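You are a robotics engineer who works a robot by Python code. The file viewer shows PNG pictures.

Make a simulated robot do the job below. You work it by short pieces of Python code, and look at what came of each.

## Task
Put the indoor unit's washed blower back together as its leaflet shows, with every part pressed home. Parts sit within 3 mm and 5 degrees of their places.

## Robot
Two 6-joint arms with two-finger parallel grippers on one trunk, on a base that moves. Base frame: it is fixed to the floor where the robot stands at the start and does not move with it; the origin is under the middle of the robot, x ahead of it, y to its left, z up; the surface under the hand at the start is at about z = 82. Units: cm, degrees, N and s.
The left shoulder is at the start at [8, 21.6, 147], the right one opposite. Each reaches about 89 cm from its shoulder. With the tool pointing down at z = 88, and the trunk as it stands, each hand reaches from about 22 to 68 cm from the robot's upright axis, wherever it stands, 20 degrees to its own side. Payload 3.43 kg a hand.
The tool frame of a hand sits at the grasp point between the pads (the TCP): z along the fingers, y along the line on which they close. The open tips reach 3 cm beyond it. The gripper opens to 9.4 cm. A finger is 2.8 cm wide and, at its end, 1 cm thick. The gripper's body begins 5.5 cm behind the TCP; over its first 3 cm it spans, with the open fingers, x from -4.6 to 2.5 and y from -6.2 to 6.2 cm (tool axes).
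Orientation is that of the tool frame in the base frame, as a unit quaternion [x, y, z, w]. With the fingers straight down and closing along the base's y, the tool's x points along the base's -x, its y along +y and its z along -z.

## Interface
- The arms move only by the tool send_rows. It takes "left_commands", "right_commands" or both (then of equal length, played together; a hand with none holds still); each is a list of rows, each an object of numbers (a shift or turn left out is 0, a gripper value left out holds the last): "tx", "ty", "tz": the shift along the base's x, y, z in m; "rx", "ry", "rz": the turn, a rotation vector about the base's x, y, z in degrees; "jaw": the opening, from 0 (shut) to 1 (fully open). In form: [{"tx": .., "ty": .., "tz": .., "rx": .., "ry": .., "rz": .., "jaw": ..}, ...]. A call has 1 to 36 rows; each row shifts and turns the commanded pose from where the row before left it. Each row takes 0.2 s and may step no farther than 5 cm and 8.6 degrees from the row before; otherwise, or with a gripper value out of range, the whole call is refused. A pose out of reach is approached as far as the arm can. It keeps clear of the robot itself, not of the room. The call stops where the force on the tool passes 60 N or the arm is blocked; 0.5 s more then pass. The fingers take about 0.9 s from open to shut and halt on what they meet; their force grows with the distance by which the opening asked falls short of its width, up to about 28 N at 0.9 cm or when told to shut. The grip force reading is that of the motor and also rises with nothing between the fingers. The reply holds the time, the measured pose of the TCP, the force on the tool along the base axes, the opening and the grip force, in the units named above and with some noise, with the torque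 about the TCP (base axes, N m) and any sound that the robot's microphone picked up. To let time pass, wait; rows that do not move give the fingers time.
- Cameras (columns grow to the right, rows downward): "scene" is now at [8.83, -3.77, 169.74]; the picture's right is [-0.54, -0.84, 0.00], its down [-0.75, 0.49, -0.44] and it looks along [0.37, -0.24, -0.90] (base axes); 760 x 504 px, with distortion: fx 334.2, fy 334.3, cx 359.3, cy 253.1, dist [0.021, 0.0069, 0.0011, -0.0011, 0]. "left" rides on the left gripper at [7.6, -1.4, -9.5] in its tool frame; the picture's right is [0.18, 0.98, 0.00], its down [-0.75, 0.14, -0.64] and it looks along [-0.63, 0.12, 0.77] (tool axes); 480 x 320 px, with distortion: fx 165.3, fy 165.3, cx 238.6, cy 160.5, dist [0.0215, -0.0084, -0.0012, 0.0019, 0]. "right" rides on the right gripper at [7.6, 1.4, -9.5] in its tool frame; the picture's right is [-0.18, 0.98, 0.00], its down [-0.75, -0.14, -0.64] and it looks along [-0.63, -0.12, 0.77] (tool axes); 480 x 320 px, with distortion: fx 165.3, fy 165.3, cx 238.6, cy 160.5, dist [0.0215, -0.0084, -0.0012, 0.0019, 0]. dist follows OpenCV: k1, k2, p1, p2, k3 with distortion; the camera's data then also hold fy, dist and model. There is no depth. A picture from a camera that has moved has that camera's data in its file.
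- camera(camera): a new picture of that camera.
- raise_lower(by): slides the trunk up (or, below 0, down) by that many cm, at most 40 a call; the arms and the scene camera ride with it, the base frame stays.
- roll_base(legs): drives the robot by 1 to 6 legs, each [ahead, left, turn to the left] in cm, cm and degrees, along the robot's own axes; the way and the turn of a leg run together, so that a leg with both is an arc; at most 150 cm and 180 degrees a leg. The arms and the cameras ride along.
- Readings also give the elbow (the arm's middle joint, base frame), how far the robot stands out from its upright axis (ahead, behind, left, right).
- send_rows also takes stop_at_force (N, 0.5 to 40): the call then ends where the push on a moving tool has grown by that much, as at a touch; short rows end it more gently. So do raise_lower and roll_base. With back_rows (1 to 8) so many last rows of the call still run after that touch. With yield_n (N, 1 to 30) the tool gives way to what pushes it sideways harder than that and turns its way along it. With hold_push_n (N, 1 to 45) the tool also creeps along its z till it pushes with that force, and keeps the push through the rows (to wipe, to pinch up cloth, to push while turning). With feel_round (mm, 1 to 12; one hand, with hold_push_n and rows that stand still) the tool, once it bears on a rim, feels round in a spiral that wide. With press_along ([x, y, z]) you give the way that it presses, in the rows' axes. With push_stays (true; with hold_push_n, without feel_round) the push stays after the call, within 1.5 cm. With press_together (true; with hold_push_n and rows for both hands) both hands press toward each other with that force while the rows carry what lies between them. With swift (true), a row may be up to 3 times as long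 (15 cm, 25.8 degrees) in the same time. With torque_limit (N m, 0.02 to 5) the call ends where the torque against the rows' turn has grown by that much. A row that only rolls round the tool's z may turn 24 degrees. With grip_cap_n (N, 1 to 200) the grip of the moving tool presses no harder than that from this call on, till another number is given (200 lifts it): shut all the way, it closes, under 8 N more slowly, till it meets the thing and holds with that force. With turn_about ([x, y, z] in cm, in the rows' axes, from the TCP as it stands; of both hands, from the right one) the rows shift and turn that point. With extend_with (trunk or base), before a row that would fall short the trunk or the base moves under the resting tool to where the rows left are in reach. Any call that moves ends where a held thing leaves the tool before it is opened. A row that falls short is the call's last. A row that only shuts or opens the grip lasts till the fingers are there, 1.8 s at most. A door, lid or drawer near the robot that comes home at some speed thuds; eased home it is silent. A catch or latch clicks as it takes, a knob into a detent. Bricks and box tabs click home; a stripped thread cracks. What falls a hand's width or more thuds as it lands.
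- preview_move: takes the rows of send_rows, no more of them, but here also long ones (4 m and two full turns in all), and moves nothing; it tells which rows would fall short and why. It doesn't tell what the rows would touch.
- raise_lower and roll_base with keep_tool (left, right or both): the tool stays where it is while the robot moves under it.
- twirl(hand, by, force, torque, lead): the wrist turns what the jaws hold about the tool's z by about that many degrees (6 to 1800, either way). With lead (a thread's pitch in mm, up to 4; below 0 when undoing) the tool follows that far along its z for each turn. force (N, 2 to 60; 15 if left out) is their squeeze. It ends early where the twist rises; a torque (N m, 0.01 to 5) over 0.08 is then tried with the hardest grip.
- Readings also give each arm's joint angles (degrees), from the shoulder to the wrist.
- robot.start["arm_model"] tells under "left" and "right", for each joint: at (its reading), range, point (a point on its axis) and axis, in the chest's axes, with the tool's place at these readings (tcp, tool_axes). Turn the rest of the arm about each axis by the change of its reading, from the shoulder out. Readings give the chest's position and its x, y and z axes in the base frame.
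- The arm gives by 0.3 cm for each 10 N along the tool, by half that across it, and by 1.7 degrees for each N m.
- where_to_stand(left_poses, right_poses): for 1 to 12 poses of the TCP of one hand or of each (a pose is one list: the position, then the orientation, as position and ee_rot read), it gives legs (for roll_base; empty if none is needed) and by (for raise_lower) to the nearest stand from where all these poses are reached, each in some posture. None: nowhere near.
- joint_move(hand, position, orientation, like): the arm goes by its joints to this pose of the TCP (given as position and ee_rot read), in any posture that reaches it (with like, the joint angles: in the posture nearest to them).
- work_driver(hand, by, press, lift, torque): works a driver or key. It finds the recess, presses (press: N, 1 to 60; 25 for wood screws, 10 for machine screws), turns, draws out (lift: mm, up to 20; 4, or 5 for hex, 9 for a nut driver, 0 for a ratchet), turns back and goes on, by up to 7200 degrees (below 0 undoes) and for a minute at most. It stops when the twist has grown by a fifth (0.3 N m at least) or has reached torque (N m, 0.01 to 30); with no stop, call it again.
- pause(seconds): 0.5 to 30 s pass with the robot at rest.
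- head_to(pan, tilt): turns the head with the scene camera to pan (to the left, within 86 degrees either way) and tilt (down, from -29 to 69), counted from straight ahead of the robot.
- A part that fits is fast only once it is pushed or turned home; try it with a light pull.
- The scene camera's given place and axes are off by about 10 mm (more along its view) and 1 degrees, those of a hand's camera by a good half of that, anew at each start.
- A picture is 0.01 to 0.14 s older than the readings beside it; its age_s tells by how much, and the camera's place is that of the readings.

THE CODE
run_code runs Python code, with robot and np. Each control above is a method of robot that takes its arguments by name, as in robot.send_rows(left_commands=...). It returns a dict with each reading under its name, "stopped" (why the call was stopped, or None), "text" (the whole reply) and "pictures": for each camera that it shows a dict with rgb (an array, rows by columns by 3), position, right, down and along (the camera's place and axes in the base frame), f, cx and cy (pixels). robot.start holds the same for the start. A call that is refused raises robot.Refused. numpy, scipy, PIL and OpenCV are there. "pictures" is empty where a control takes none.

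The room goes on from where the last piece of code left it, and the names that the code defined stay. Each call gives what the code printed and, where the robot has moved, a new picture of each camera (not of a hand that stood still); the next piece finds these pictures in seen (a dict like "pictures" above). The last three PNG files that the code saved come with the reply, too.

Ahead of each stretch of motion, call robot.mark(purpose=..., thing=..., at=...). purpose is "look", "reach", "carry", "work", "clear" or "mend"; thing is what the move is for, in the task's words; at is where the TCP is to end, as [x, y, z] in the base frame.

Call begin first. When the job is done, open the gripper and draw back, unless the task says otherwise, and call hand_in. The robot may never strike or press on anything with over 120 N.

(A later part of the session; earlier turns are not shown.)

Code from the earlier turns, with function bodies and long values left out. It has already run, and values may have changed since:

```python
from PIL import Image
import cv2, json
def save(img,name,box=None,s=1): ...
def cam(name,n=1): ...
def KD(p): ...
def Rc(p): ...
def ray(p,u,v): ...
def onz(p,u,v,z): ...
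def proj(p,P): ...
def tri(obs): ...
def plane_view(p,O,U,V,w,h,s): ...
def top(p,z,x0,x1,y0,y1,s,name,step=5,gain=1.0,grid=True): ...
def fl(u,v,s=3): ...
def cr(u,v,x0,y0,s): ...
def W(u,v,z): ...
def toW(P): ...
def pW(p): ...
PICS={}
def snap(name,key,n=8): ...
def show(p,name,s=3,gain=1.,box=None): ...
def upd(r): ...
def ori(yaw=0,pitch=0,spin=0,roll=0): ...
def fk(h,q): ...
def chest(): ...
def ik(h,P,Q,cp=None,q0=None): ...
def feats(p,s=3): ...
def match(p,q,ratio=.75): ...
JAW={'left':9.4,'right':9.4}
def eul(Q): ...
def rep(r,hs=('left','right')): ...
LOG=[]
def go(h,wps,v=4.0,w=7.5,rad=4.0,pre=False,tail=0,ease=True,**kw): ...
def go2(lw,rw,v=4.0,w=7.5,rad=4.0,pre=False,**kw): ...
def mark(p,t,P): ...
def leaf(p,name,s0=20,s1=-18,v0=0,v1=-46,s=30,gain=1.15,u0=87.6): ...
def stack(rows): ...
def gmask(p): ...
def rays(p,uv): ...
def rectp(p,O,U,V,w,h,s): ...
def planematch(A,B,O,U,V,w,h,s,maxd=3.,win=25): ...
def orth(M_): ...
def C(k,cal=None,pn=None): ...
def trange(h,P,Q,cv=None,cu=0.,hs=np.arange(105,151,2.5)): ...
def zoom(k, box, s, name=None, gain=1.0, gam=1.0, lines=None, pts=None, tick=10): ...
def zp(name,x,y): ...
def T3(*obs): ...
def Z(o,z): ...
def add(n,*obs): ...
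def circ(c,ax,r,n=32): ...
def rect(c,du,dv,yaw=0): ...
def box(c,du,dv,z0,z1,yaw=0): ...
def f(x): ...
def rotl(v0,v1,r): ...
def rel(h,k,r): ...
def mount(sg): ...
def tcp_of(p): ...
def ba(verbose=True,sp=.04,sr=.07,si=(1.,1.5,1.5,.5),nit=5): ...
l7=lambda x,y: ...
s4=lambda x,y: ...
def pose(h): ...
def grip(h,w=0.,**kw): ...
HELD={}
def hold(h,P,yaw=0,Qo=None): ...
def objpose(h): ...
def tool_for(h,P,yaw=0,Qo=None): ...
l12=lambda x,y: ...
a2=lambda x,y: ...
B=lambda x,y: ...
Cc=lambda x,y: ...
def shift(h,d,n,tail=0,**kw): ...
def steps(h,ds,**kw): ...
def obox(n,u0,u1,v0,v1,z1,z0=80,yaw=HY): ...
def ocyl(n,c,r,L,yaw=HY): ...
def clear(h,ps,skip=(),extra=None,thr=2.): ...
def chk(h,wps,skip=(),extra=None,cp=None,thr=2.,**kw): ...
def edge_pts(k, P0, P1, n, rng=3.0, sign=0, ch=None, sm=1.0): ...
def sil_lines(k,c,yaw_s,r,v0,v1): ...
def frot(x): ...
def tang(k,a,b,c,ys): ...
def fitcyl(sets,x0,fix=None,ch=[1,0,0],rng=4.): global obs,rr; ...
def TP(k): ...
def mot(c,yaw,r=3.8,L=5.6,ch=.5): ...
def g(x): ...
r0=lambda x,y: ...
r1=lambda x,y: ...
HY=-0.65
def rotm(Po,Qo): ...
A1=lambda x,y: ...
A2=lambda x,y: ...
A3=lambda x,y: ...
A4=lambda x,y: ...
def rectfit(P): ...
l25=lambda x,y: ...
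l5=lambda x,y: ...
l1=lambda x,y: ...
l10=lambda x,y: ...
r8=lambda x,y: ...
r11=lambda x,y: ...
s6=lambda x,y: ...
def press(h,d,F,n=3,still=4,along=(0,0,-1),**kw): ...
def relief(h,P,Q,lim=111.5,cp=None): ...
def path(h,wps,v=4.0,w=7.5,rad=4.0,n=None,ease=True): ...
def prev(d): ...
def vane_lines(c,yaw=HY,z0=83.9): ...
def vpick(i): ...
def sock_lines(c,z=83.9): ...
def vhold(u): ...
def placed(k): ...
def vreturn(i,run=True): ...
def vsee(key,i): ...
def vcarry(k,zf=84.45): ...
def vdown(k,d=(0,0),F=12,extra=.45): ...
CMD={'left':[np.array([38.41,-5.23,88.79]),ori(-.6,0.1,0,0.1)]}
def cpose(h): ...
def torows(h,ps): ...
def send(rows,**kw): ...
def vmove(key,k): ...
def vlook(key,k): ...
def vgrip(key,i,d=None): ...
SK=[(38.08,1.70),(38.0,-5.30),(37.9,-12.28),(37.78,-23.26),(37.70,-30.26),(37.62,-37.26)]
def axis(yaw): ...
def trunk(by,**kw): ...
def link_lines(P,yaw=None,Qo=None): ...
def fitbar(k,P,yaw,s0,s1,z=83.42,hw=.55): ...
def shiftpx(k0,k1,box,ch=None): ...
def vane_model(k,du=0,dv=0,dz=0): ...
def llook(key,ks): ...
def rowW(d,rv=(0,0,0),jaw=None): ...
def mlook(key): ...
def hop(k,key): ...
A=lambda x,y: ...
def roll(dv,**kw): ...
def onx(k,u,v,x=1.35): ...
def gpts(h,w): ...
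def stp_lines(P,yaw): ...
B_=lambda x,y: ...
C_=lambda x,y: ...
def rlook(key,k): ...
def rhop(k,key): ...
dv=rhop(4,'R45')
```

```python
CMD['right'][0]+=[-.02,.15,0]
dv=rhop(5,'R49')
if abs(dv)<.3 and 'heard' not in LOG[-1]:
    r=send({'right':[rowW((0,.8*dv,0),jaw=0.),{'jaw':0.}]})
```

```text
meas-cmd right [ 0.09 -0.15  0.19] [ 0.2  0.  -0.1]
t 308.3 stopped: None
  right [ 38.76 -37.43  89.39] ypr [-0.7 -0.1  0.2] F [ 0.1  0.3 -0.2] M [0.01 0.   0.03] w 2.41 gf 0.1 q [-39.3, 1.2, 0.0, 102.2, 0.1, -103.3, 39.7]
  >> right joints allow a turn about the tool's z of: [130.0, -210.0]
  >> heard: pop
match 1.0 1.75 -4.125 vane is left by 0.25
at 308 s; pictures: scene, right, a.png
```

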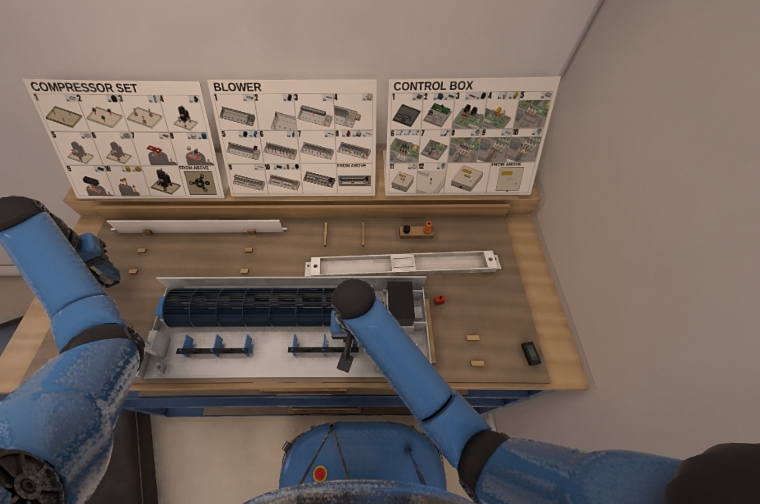

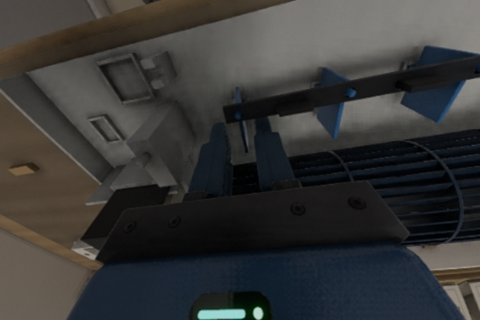

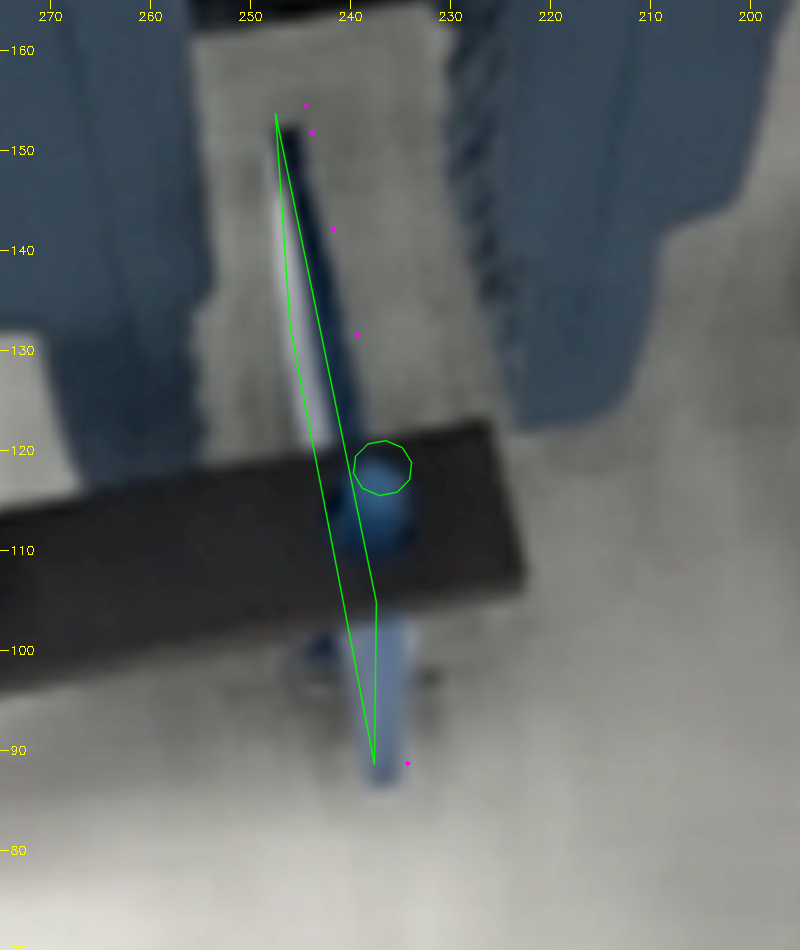

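```python
r=send({'right':[rowW((0,.17,0)),rowW((0,0,0),jaw=0.),{'jaw':0.}]})
snap('right','R50'); zoom('R50',(215,80,260,160),8,'a.png',gain=2.0,gam=.8)
```

```text
meas-cmd right [0.28 0.02 0.17] [ 0.1  0.3 -0.4]
t 309.3 stopped: None
  right [ 38.95 -37.09  89.37] ypr [-1.  -0.3  0.1] F [ 0.6 -1.9  0.8] M [-0.07  0.07 -0.17] w 0.18 gf 28.4 q [-39.5, 1.6, 0.0, 101.7, 0.1, -103.4, 40.3]
  >> right joints allow a turn about the tool's z of: [130.0, -210.0]
  >> heard: snap
at 309 s; pictures: scene, right, a.png
```

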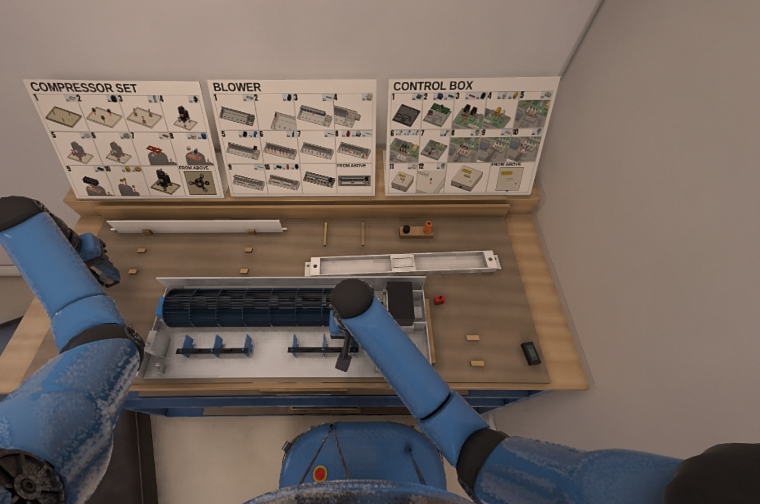

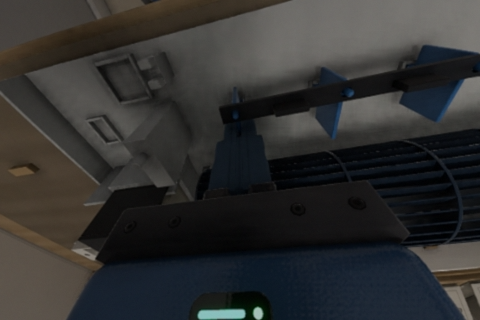

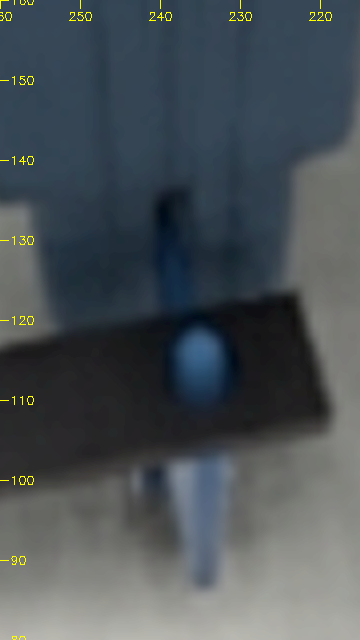

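```python
r=send({'right':[rowW((0,-.06,0),(0,0,-.25)),rowW((0,0,0))]})
r=send({'right':[{'jaw':2.4/9.4}]})
```

```text
meas-cmd right [0.28 0.09 0.16] [ 0.   0.3 -0.1]
t 309.8 stopped: None
  right [ 38.95 -37.08  89.36] ypr [-1.  -0.3  0. ] F [ 0.9 -2.8  1.4] M [-0.12  0.07 -0.15] w 0.18 gf 27.9 q [-39.6, 1.6, 0.0, 101.7, 0.1, -103.4, 40.3]
  >> right joints allow a turn about the tool's z of: [130.0, -210.0]
  meas-cmd right [0.09 0.08 0.09] [-0.1  0.3 -0.1]
t 310.8 stopped: None
  right [ 38.76 -37.09  89.29] ypr [-1.  -0.3 -0.1] F [ 0.1  0.5 -0.3] M [-0.01  0.04  0.03] w 2.4 gf 0.1 q [-39.6, 1.6, 0.0, 101.6, 0.1, -103.4, 40.4]
  >> right joints allow a turn about the tool's z of: [130.0, -210.0]
at 311 s; pictures: scene, right
```

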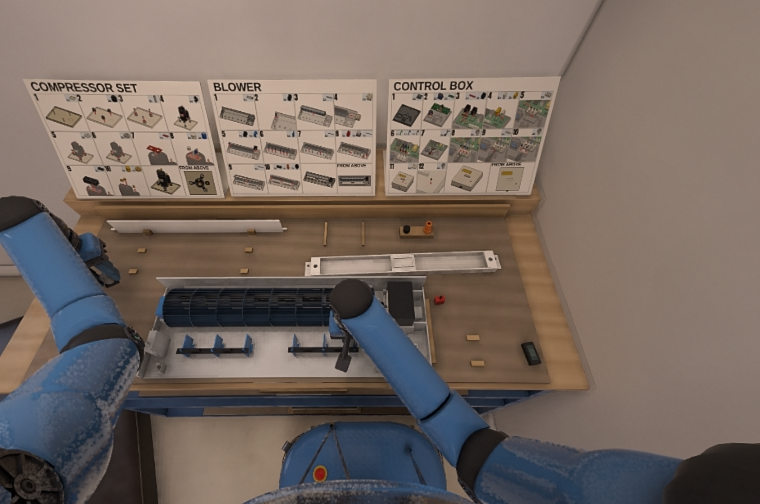

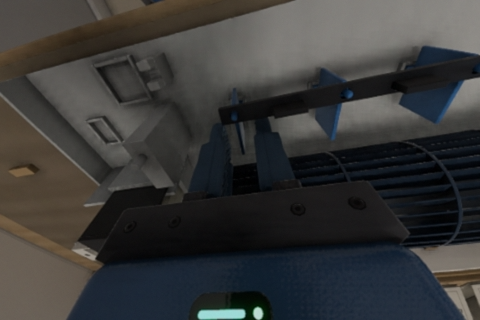

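```python
CMD['right'][0]+=[.08,.05,.1]
def rhop(k,key,du=1.05):
    P0,Q0=cpose('right'); T=np.array([SK[k][0]+du,SK[k][1]+.05,89.25]); Qy=ori(HY,.15)
    w=[(P0+[.25,0,3.6],Qy,2.4),(T+[.1,0,3.6],Qy,2.4),(T,Qy,2.4)]
    mark('mend','vane',T)
    send({'right':torows('right',path('right',w,[1.3,2.4,1.1],7.5,1.0))})
    rlook(key,k)
    def blue(k_): 
        im=PICS[k_]['rgb'].astype(np.float32); return cv2.resize((im[...,2]-im[...,0])/(im.sum(2)+30),None,fx=8,fy=8,interpolation=cv2.INTER_CUBIC)
    A=blue('R44')[85*8:98*8,229*8:242*8]; Bm=blue(key)[77*8:104*8,223*8:248*8]
    m=cv2.matchTemplate(Bm,A,cv2.TM_CCOEFF_NORMED); y,x=np.unravel_index(m.argmax(),m.shape); dx,dy=x/8-6,y/8-8
    dv=(dx-.19*dy)/10.3; print('match',m.max().round(2),dx,dy,'vane is left by',round(dv,2)); return dv
dv=rhop(4,'R51')
if abs(dv)<.3 and 'heard' not in LOG[-1]:
    r=send({'right':[rowW((0,.6*dv,0),jaw=0.),{'jaw':0.}]})
```

```text
meas-cmd right [-0.06 -0.05 -0.19] [-0.   0.  -0.1]
t 313.1 stopped: None
  right [ 38.88 -30.28  89.06] ypr [-0.7  0.1 -0. ] F [-0.5  0.6 -0.4] M [-0.    0.01  0.01] w 2.4 gf 0.1 q [-47.0, 8.8, 0.0, 92.5, -0.2, -101.2, 47.4]
  >> right joints allow a turn about the tool's z of: [120.0, -220.0]
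match 1.0 1.5 -3.75 vane is left by 0.21
  meas-cmd right [ 0.04 -0.16  0.  ] [-0.1 -0.  -0. ]
t 314.0 stopped: None
  right [ 38.98 -30.26  89.25] ypr [-0.7  0.2 -0.1] F [ 0.6 -0.8  0.6] M [-0.03 -0.02 -0.01] w 0.18 gf 28.1 q [-47.1, 9.0, 0.0, 92.4, -0.2, -101.3, 47.5]
  >> right joints allow a turn about the tool's z of: [120.0, -220.0]
  >> heard: snap
at 314 s; pictures: scene, right, a.png
```

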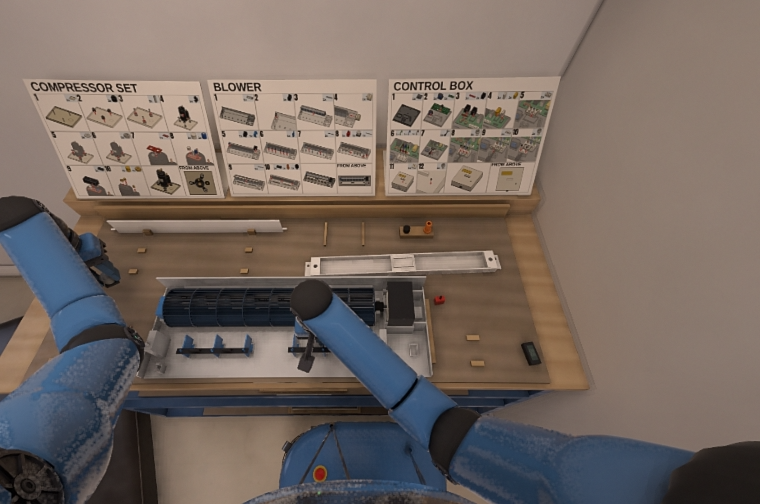

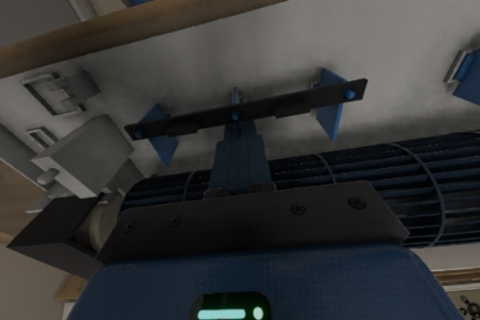

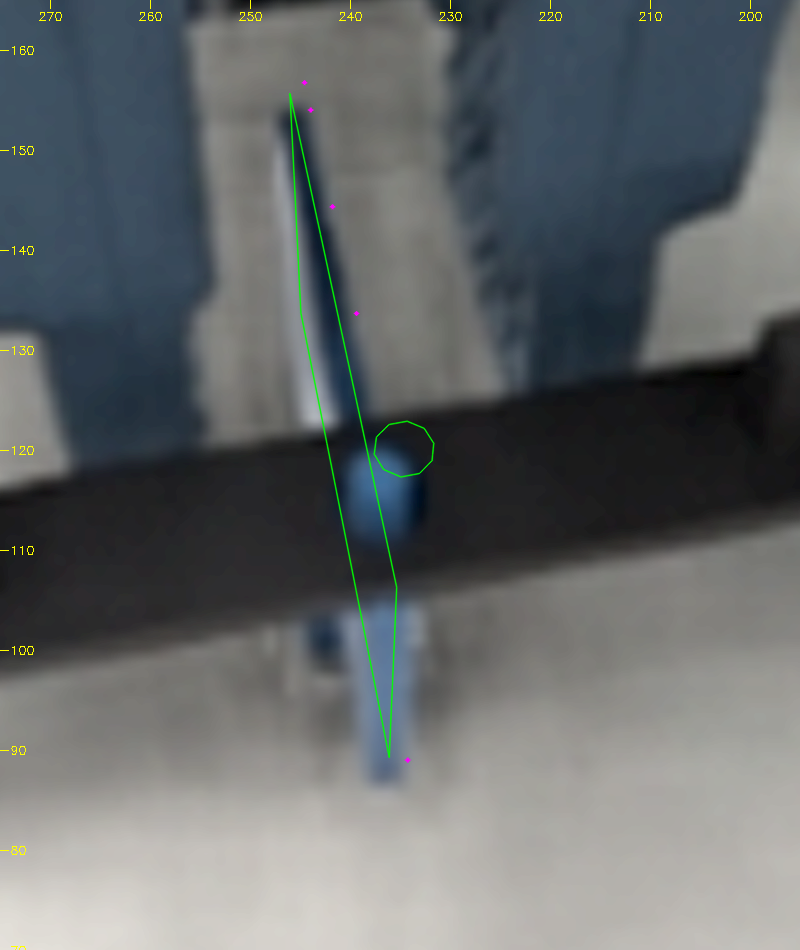

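```python
ims=[]
for k in('R27','R28','R36','S29','S33','S34'):
    uv=proj(C(k),(49.6,-59,84.8))[0]; ims.append(zoom(k,(uv[0]-16,uv[1]-16,uv[0]+16,uv[1]+16),15,'sw'+k,gain=2.6 if k[0]=='R' else 1.5,gam=.8,tick=5))
Image.fromarray(stack([ims[:3],ims[3:]])).save('a.png')
for k in('L2','L3','L4'): print(k,PICS[k]['position'])
a=leaf(C('L3'),None,s0=2,s1=-16,v0=-24,v1=-46,s=60); b=leaf(C('L4'),None,s0=2,s1=-16,v0=-24,v1=-46,s=60)
Image.fromarray(a).save('b.png');Image.fromarray(b).save('c.png')
```

```text
L2 [ 74.56809416 -19.41115746 120.91      ]
L3 [ 69.40932945 -20.81263764 113.03      ]
L4 [ 66.66883637 -25.07159263 103.7       ]
at 314 s; pictures: a.png, b.png, c.png
```

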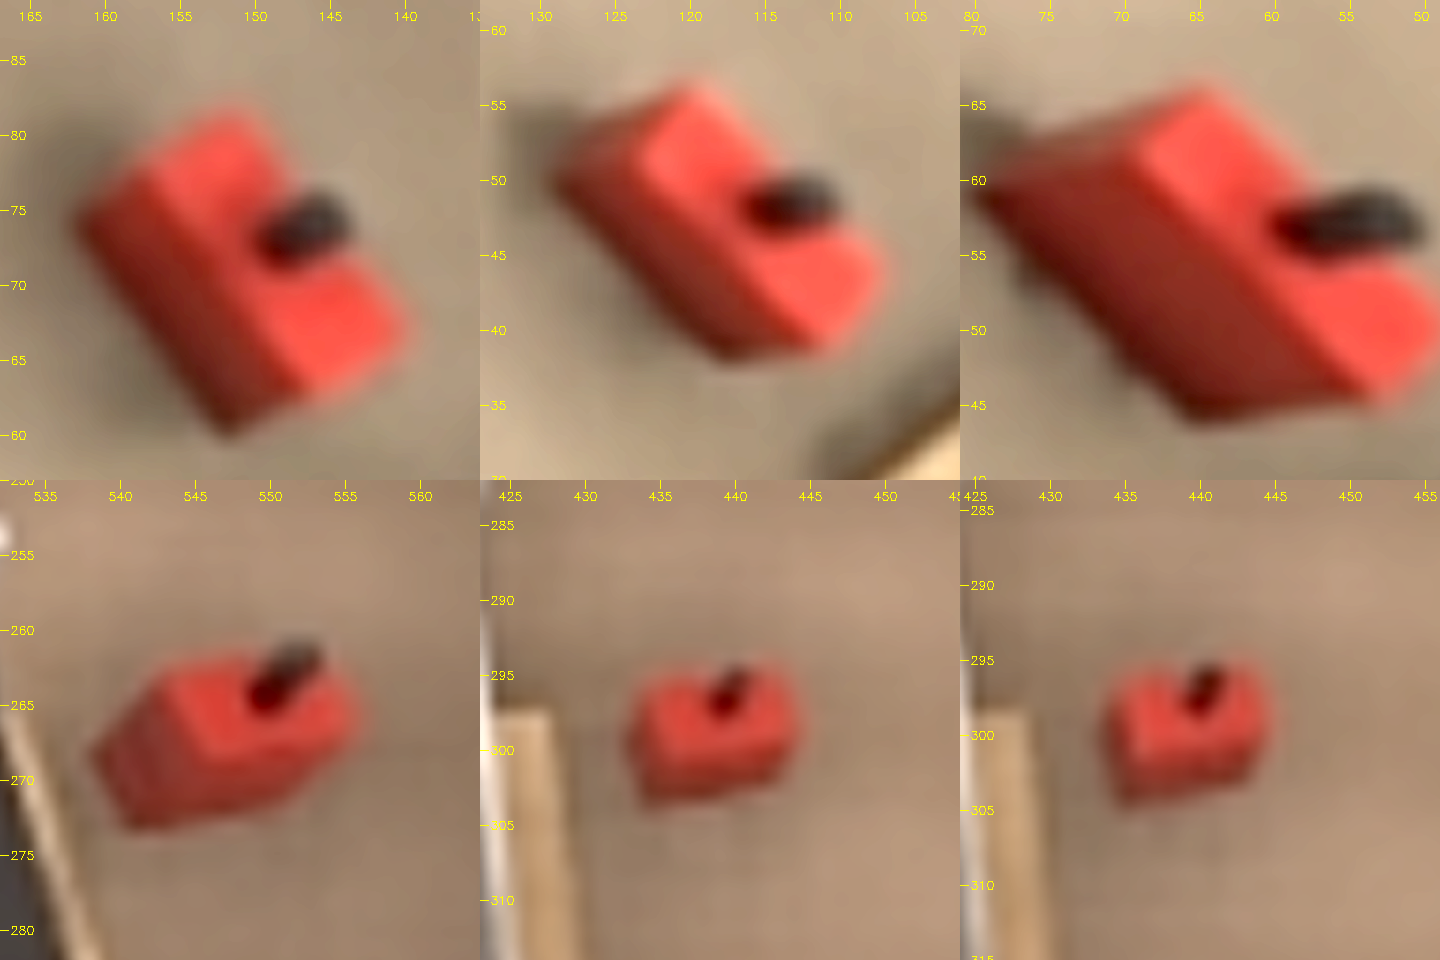

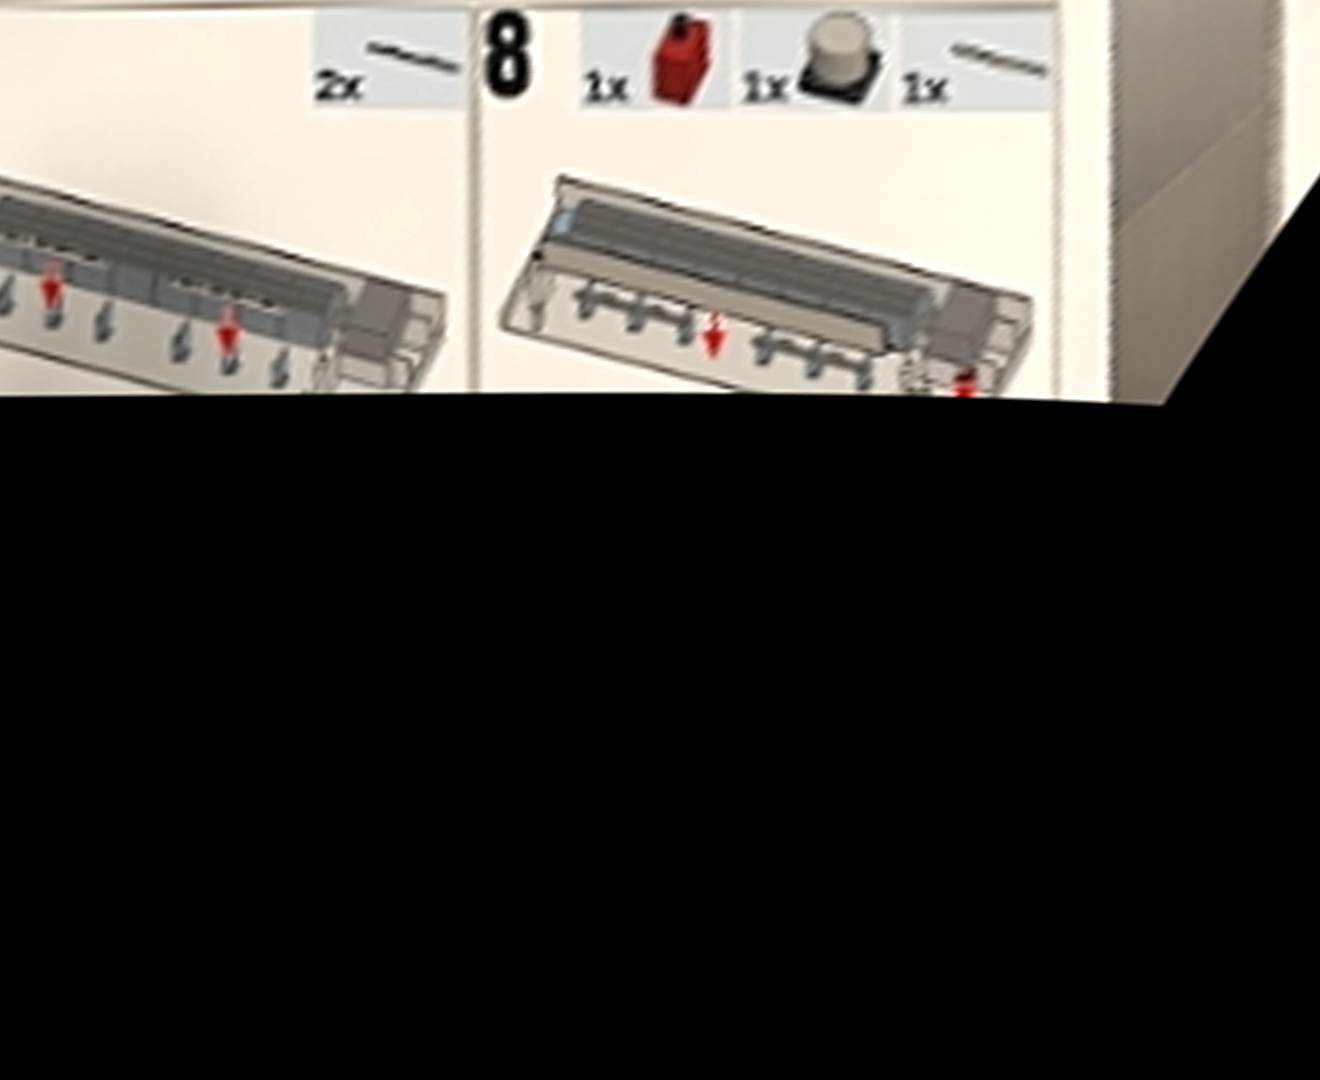

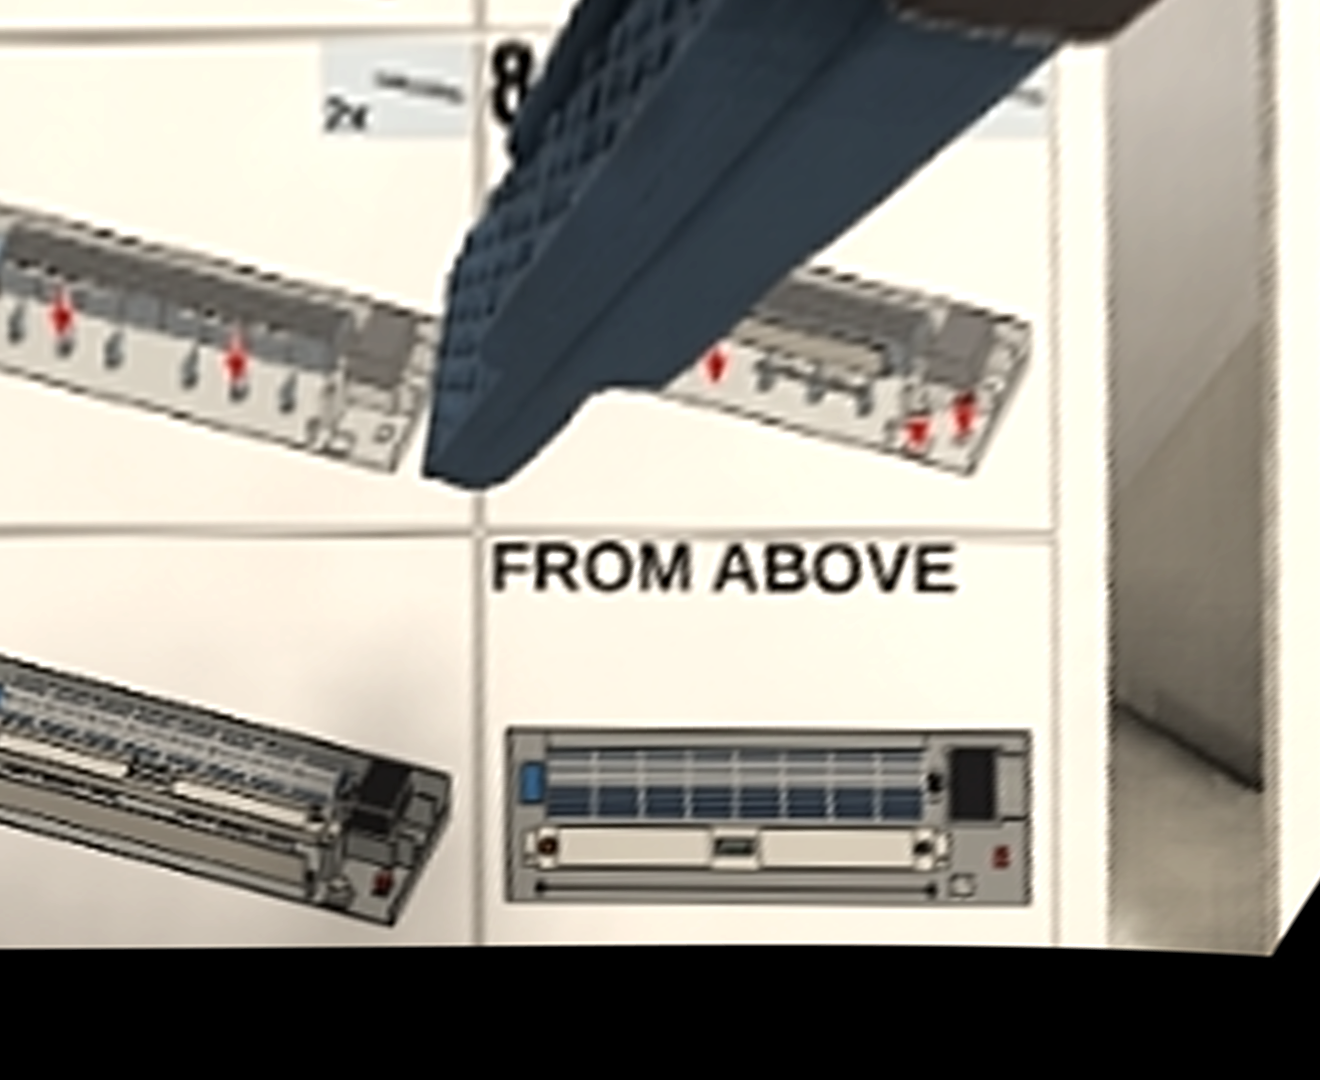

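```python
a=lambda x,y:zp('swR27',x,y);b=lambda x,y:zp('swR36',x,y);s_=lambda x,y:zp('swS29',x,y)
Aa=T3(a(228,103),b(245,85),s_(368,245));Bb=T3(a(150,170),b(170,148));Cc=T3(a(312,403),b(422,407),s_(160,195));print(Aa,Bb,Cc,sep='\n')
print('bottoms',T3(a(72,225),b(8,190)),T3(a(228,440),b(235,430),s_(88,280)))
rectfit([Z(a(*p),85.6) for p in[(228,103),(150,170),(312,403),(408,330)]])
print([Z(a(*p),83.15) for p in[(72,225),(228,440)]],[Z(s_(*p),83.15) for p in[(88,280),(130,352),(285,320)]])
zoom('R49',(70,40,190,160),8,'a.png',gain=2,gam=.8)
```

```text
(array([ 49.12, -60.17,  85.53]), [[-0.8, 0.4], [0.9, 0.2], [-0.5, -0.2]])
(array([ 50.49, -59.84,  85.71]), [[-0.0, 0.6], [-0.1, -0.7]])
(array([ 49.96, -57.57,  85.51]), [[-0.6, 0.6], [0.7, 0.1], [-0.5, -0.2]])
bottoms (array([ 50.53, -59.84,  83.53]), [[-0.0, 0.7], [-0.1, -0.7]]) (array([ 49.86, -57.59,  83.21]), [[-0.5, 0.5], [0.5, 0.0], [-0.4, -0.2]])
centre [ 49.69 -58.82  85.6 ] side a 1.28 15.1 side b 2.32 100.4
[array([ 50.41, -59.79,  83.15]), array([ 49.95, -57.54,  83.15])] [array([ 49.84, -57.69,  83.15]), array([ 48.67, -57.95,  83.15]), array([ 49.17, -60.27,  83.15])]
at 314 s; pictures: a.png
```

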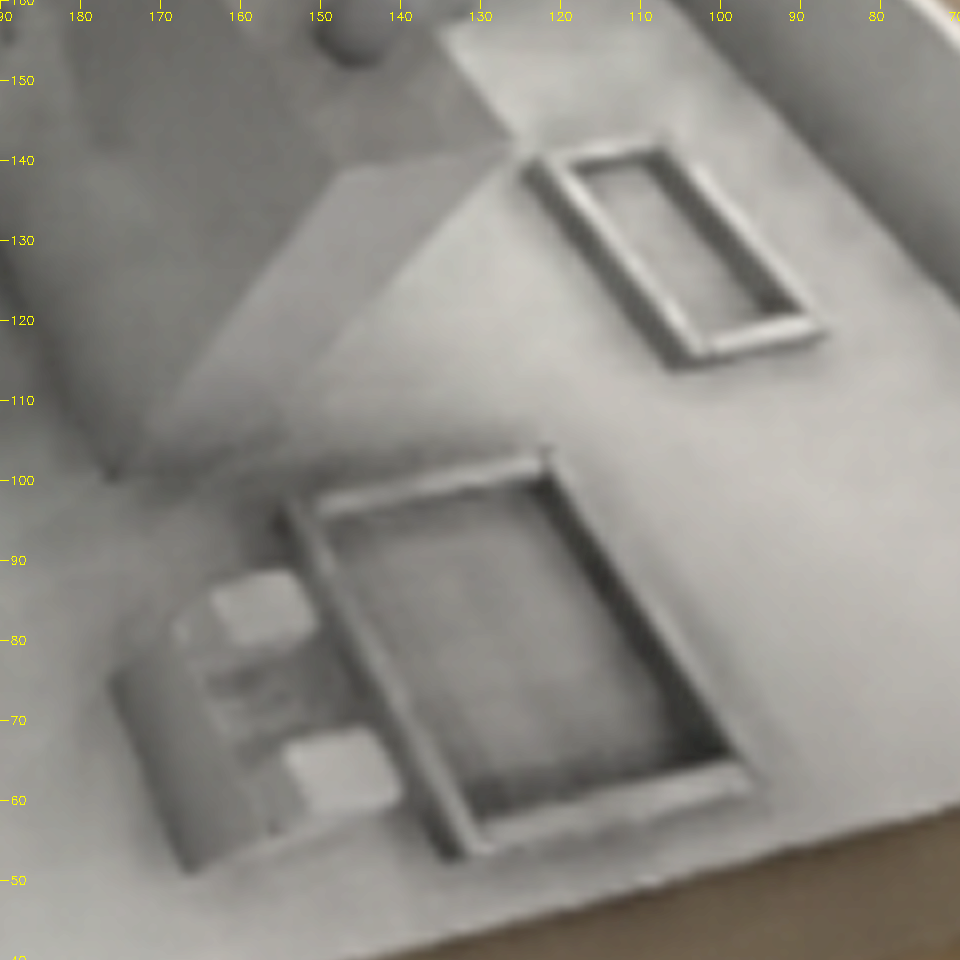

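```python
A=lambda x,y:zp('a.png',x,y)
rectfit([Z(A(*p),84.05) for p in[(548,160),(668,145),(822,325),(703,349)]])
rectfit([Z(A(*p),84.05) for p in[(303,510),(555,462),(755,778),(483,845)]])
SW=np.array([49.6,-58.87,83.15]); SWY=103.
Qs=ori(SWY-180); xs=Qs.apply([1,0,0]); print(xs)
Ts=SW+.6*xs+[0,0,4.3]
P0,Q0=cpose('right')
w=[(P0+[.2,0,4.],Q0,2.4),(np.array([39.,-37,97.]),ori(-15),3),(np.array([42.,-50,99.]),ori(-50),3.6),(Ts+[0,0,9.5],Qs,4.),(Ts+[0,0,3.4],Qs,4.)]
JAW['right']=2.4
chk('right',w+[(Ts,Qs,3.4)],v=[1.5,3,3.5,3.5,2,1],w=8,rad=2.5,thr=2.5)
```

```text
centre [ 36.94 -51.22  84.05] side a 1.68 -92.4 side b 2.7 -179.7
centre [ 33.2  -46.21  84.05] side a 3.01 -91.1 side b 3.17 178.7
[-0.22495105  0.97437006  0.        ]
right 21 rows; short: [] end q [ -3.1   5.2   0.   93.9   0.  -99.   79.7] clear {'rotor': (1.09, 1, 'finger'), 'p4': (0.76, 1, 'finger'), 'link1': (0.69, 0, 'finger'), 'cover': (1.89, 7, 'finger'), 'back': (1.12, 16, 'finger'), 'mwB': (2.43, 20, 'finger'), 'wallR': (1.18, 19, 'finger'), 'table': (1.3, 20, 'finger')}
at 314 s; pictures: none, as the robot has not moved
```

```python
mark('clear','vane',P0+[.2,0,4])
r=send({'right':[{'jaw':2.4/9.4}]})
if 'heard' not in r:
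    w=[(P0+[.1,0,4.],Q0,2.4),(np.array([39.,-37,97.3]),ori(-15),3),(np.array([42.,-51,99.3]),ori(-50),3.4),(Ts+[0,-.3,9.5],Qs,3.6),(Ts+[0,0,3.2],Qs,3.6)]
    mark('reach','switch',Ts)
    go('right',w,v=[1.4,3,3.5,3.5,2],w=8,rad=2.)
    snap('right','R52')
    def sw_lines(P,yaw): return box(P,2.35,1.3,P[2],P[2]+2.42,yaw)
    zoom('R52',(195,75,285,160),10,'a.png',gain=2,gam=.8,lines=sw_lines(SW,SWY))
```

```text
meas-cmd right [ 0.06 -0.14 -0.04] [-0.1  0.  -0. ]
t 314.8 stopped: None
  right [ 39.   -30.24  89.21] ypr [-0.7  0.1 -0.1] F [-0.5 -0.7 -0.7] M [ 0.03 -0.03  0.01] w 2.38 gf 0.0 q [-47.1, 9.1, 0.0, 92.3, -0.2, -101.3, 47.5]
  >> right joints allow a turn about the tool's z of: [120.0, -220.0]
  meas-cmd right [ 0.05  0.07 -0.01] [ 0.1  0.1 -0.1]
t 319.2 stopped: None
  right [ 49.51 -58.22  90.64] ypr [-77.1  -0.1  -0.1] F [-0.4 -0.7 -0.2] M [-0.03  0.01  0.02] w 3.58 gf 0.0 q [-3.4, 5.7, 0.0, 99.0, 0.0, -104.7, 80.2]
  >> right joints allow a turn about the tool's z of: [90.0, -250.0]
at 319 s; pictures: scene, right, a.png
```

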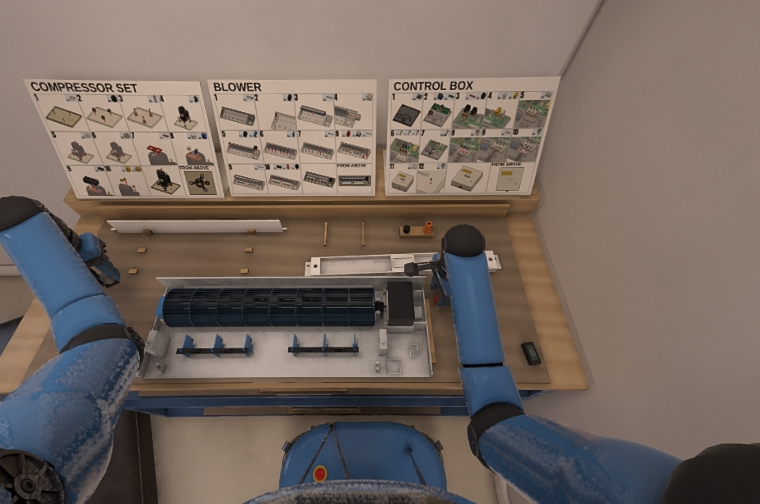

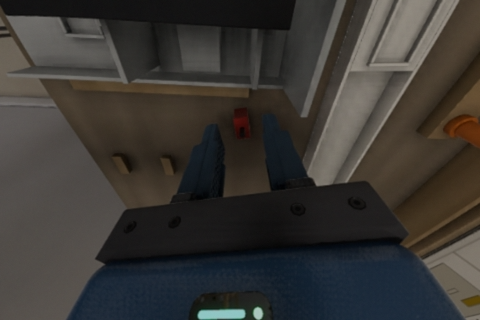

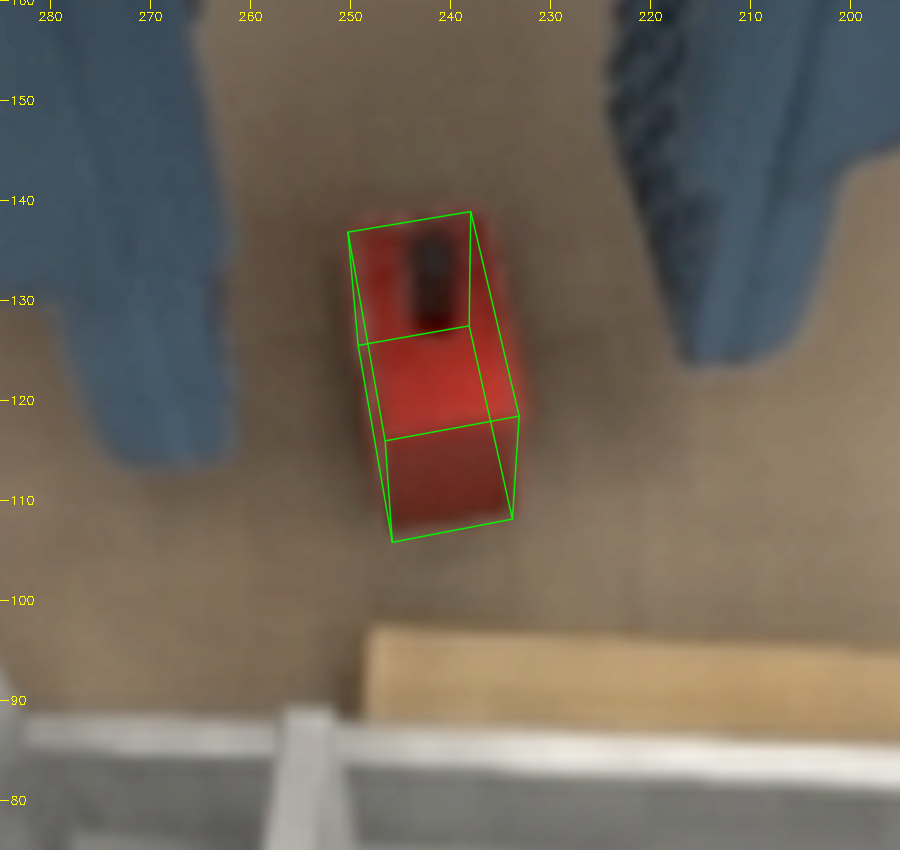

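```python
SW=np.array([49.58,-58.96,83.15]); Ts=SW+.6*xs+[0,0,4.3]
rows=torows('right',path('right',[(Ts,Qs,3.0)],1.1))+[{'jaw':0.}]
send({'right':rows}); snap('right','R53')
hold('right',SW,SWY-180); print(HELD['right'][0].round(2))
zoom('R53',(205,95,275,170),12,'a.png',gain=2.4,gam=.8,lines=sw_lines(SW,SWY))
```

```text
meas-cmd right [-0.14 -0.06  0.08] [-0.  -0.1 -0.1]
t 321.3 stopped: None
  right [ 49.3  -58.44  87.53] ypr [-77.1   0.    0.1] F [0.3 0.6 0.6] M [-0.02  0.02  0.01] w 1.28 gf 28.3 q [-3.2, 5.0, 0.0, 94.4, -0.1, -99.3, 80.0]
  >> right joints allow a turn about the tool's z of: [90.0, -250.0]
[-0.57  0.15  4.38]
at 321 s; pictures: scene, right, a.png
```

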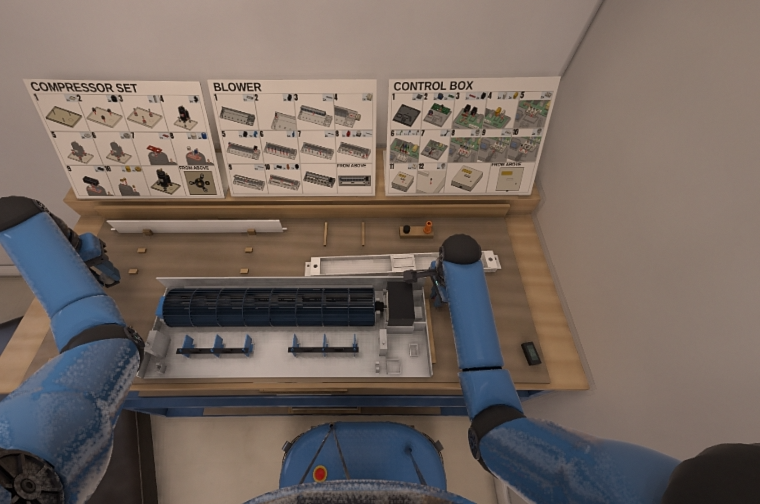

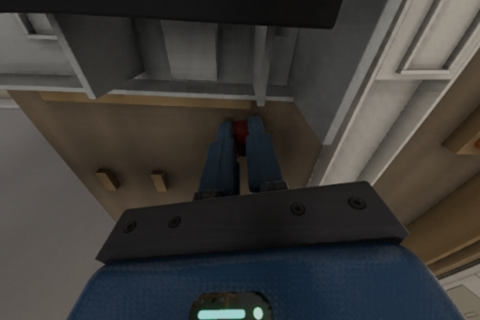

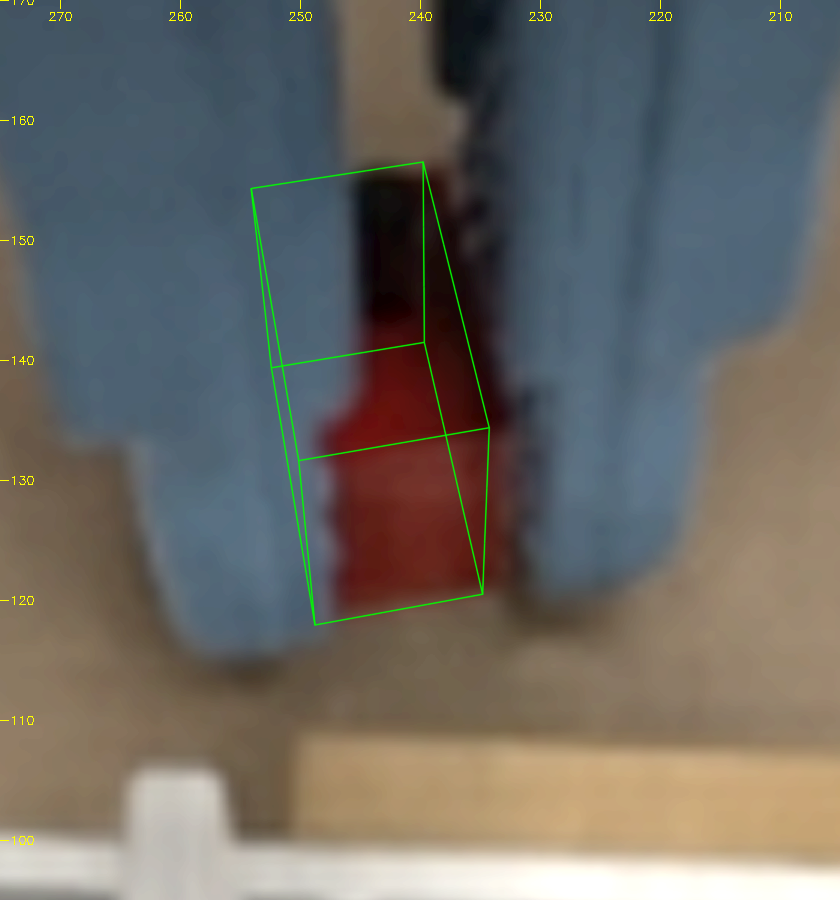

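```python
HELD['right']=(np.array([-.6,0,4.38]),(ori(0).inv()))
SWP=np.array([[a_,b,c_] for a_ in(-1.2,1.2) for b in(-.7,.7) for c_ in(0,2.4)])
SSW=np.array([36.93,-51.23])
T,Qt=tool_for('right',(*SSW,84.5),HY); print(T,eul(Qt))
P0,Q0=cpose('right')
w=[(P0+[0,-.3,4.],Q0,None),(np.array([42,-58.5,93.3]),ori(-40),None),(np.array([T[0]-.2,-53.5,93.3]),ori(-6),None),(T+[0,0,2.6],Qt,None),(T,Qt,None)]
chk('right',w,extra=SWP,v=[2,3,3,2,1.1],w=8,rad=2,thr=2.5)
```

```text
[ 36.33003861 -51.22319336  88.88      ] [-0.6 -0.   0. ]
right 16 rows; short: [] end q [ -19.4  -13.1    0.   115.4    0.  -102.3   19.7] clear {'table': (0.45, 0, 'held'), 'back': (2.07, 0, 'body'), 'wallR': (1.78, 0, 'finger'), 'mwF': (1.77, 9, 'held'), 'cover': (1.46, 15, 'body')}
at 321 s; pictures: none, as the robot has not moved
```

```python
mark('carry','switch',T-[0,0,.95])
go('right',w,v=[2,3,3,2,1.1],w=8,rad=2,tail=1)
def swlook(key):
    snap('right',key); Po,Qo=objpose('right'); print('switch',Po.round(2),Qo.as_euler('ZYX',degrees=True).round(1))
    zoom(key,(210,90,275,150),14,'a.png',gain=2.,gam=.8,lines=[rect([Po[0],Po[1],84.05],2.72,1.72,HY),rect(Po,2.4,1.4,HY)])
    zoom(key,(210,90,275,150),14,'b.png',gain=2.,gam=.8)
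    zoom(key,(220,20,380,150),7,'c.png',gain=1.8,gam=.8,lines=[rect([*SSW,84.05],2.72,1.72,HY),rect([33.17,-46.25,84.05],3.12,3.12,HY)])
swlook('R54')
```

```text
meas-cmd right [ 0.04  0.03 -0.19] [-0.  -0.1  0.1]
t 324.9 stopped: None
  right [ 36.37 -51.2   88.69] ypr [-0.5  0.1 -0. ] F [ 1.  -0.  -0.3] M [-0.02 -0.   -0.02] w 1.28 gf 28.0 q [-19.6, -13.0, 0.0, 115.2, 0.0, -102.2, 19.9]
  >> right joints allow a turn about the tool's z of: [150.0, -190.0]
switch [ 36.98 -51.21  84.31] [-0.5 -0.1 -0. ]
at 325 s; pictures: scene, right, a.png, b.png, c.png
```

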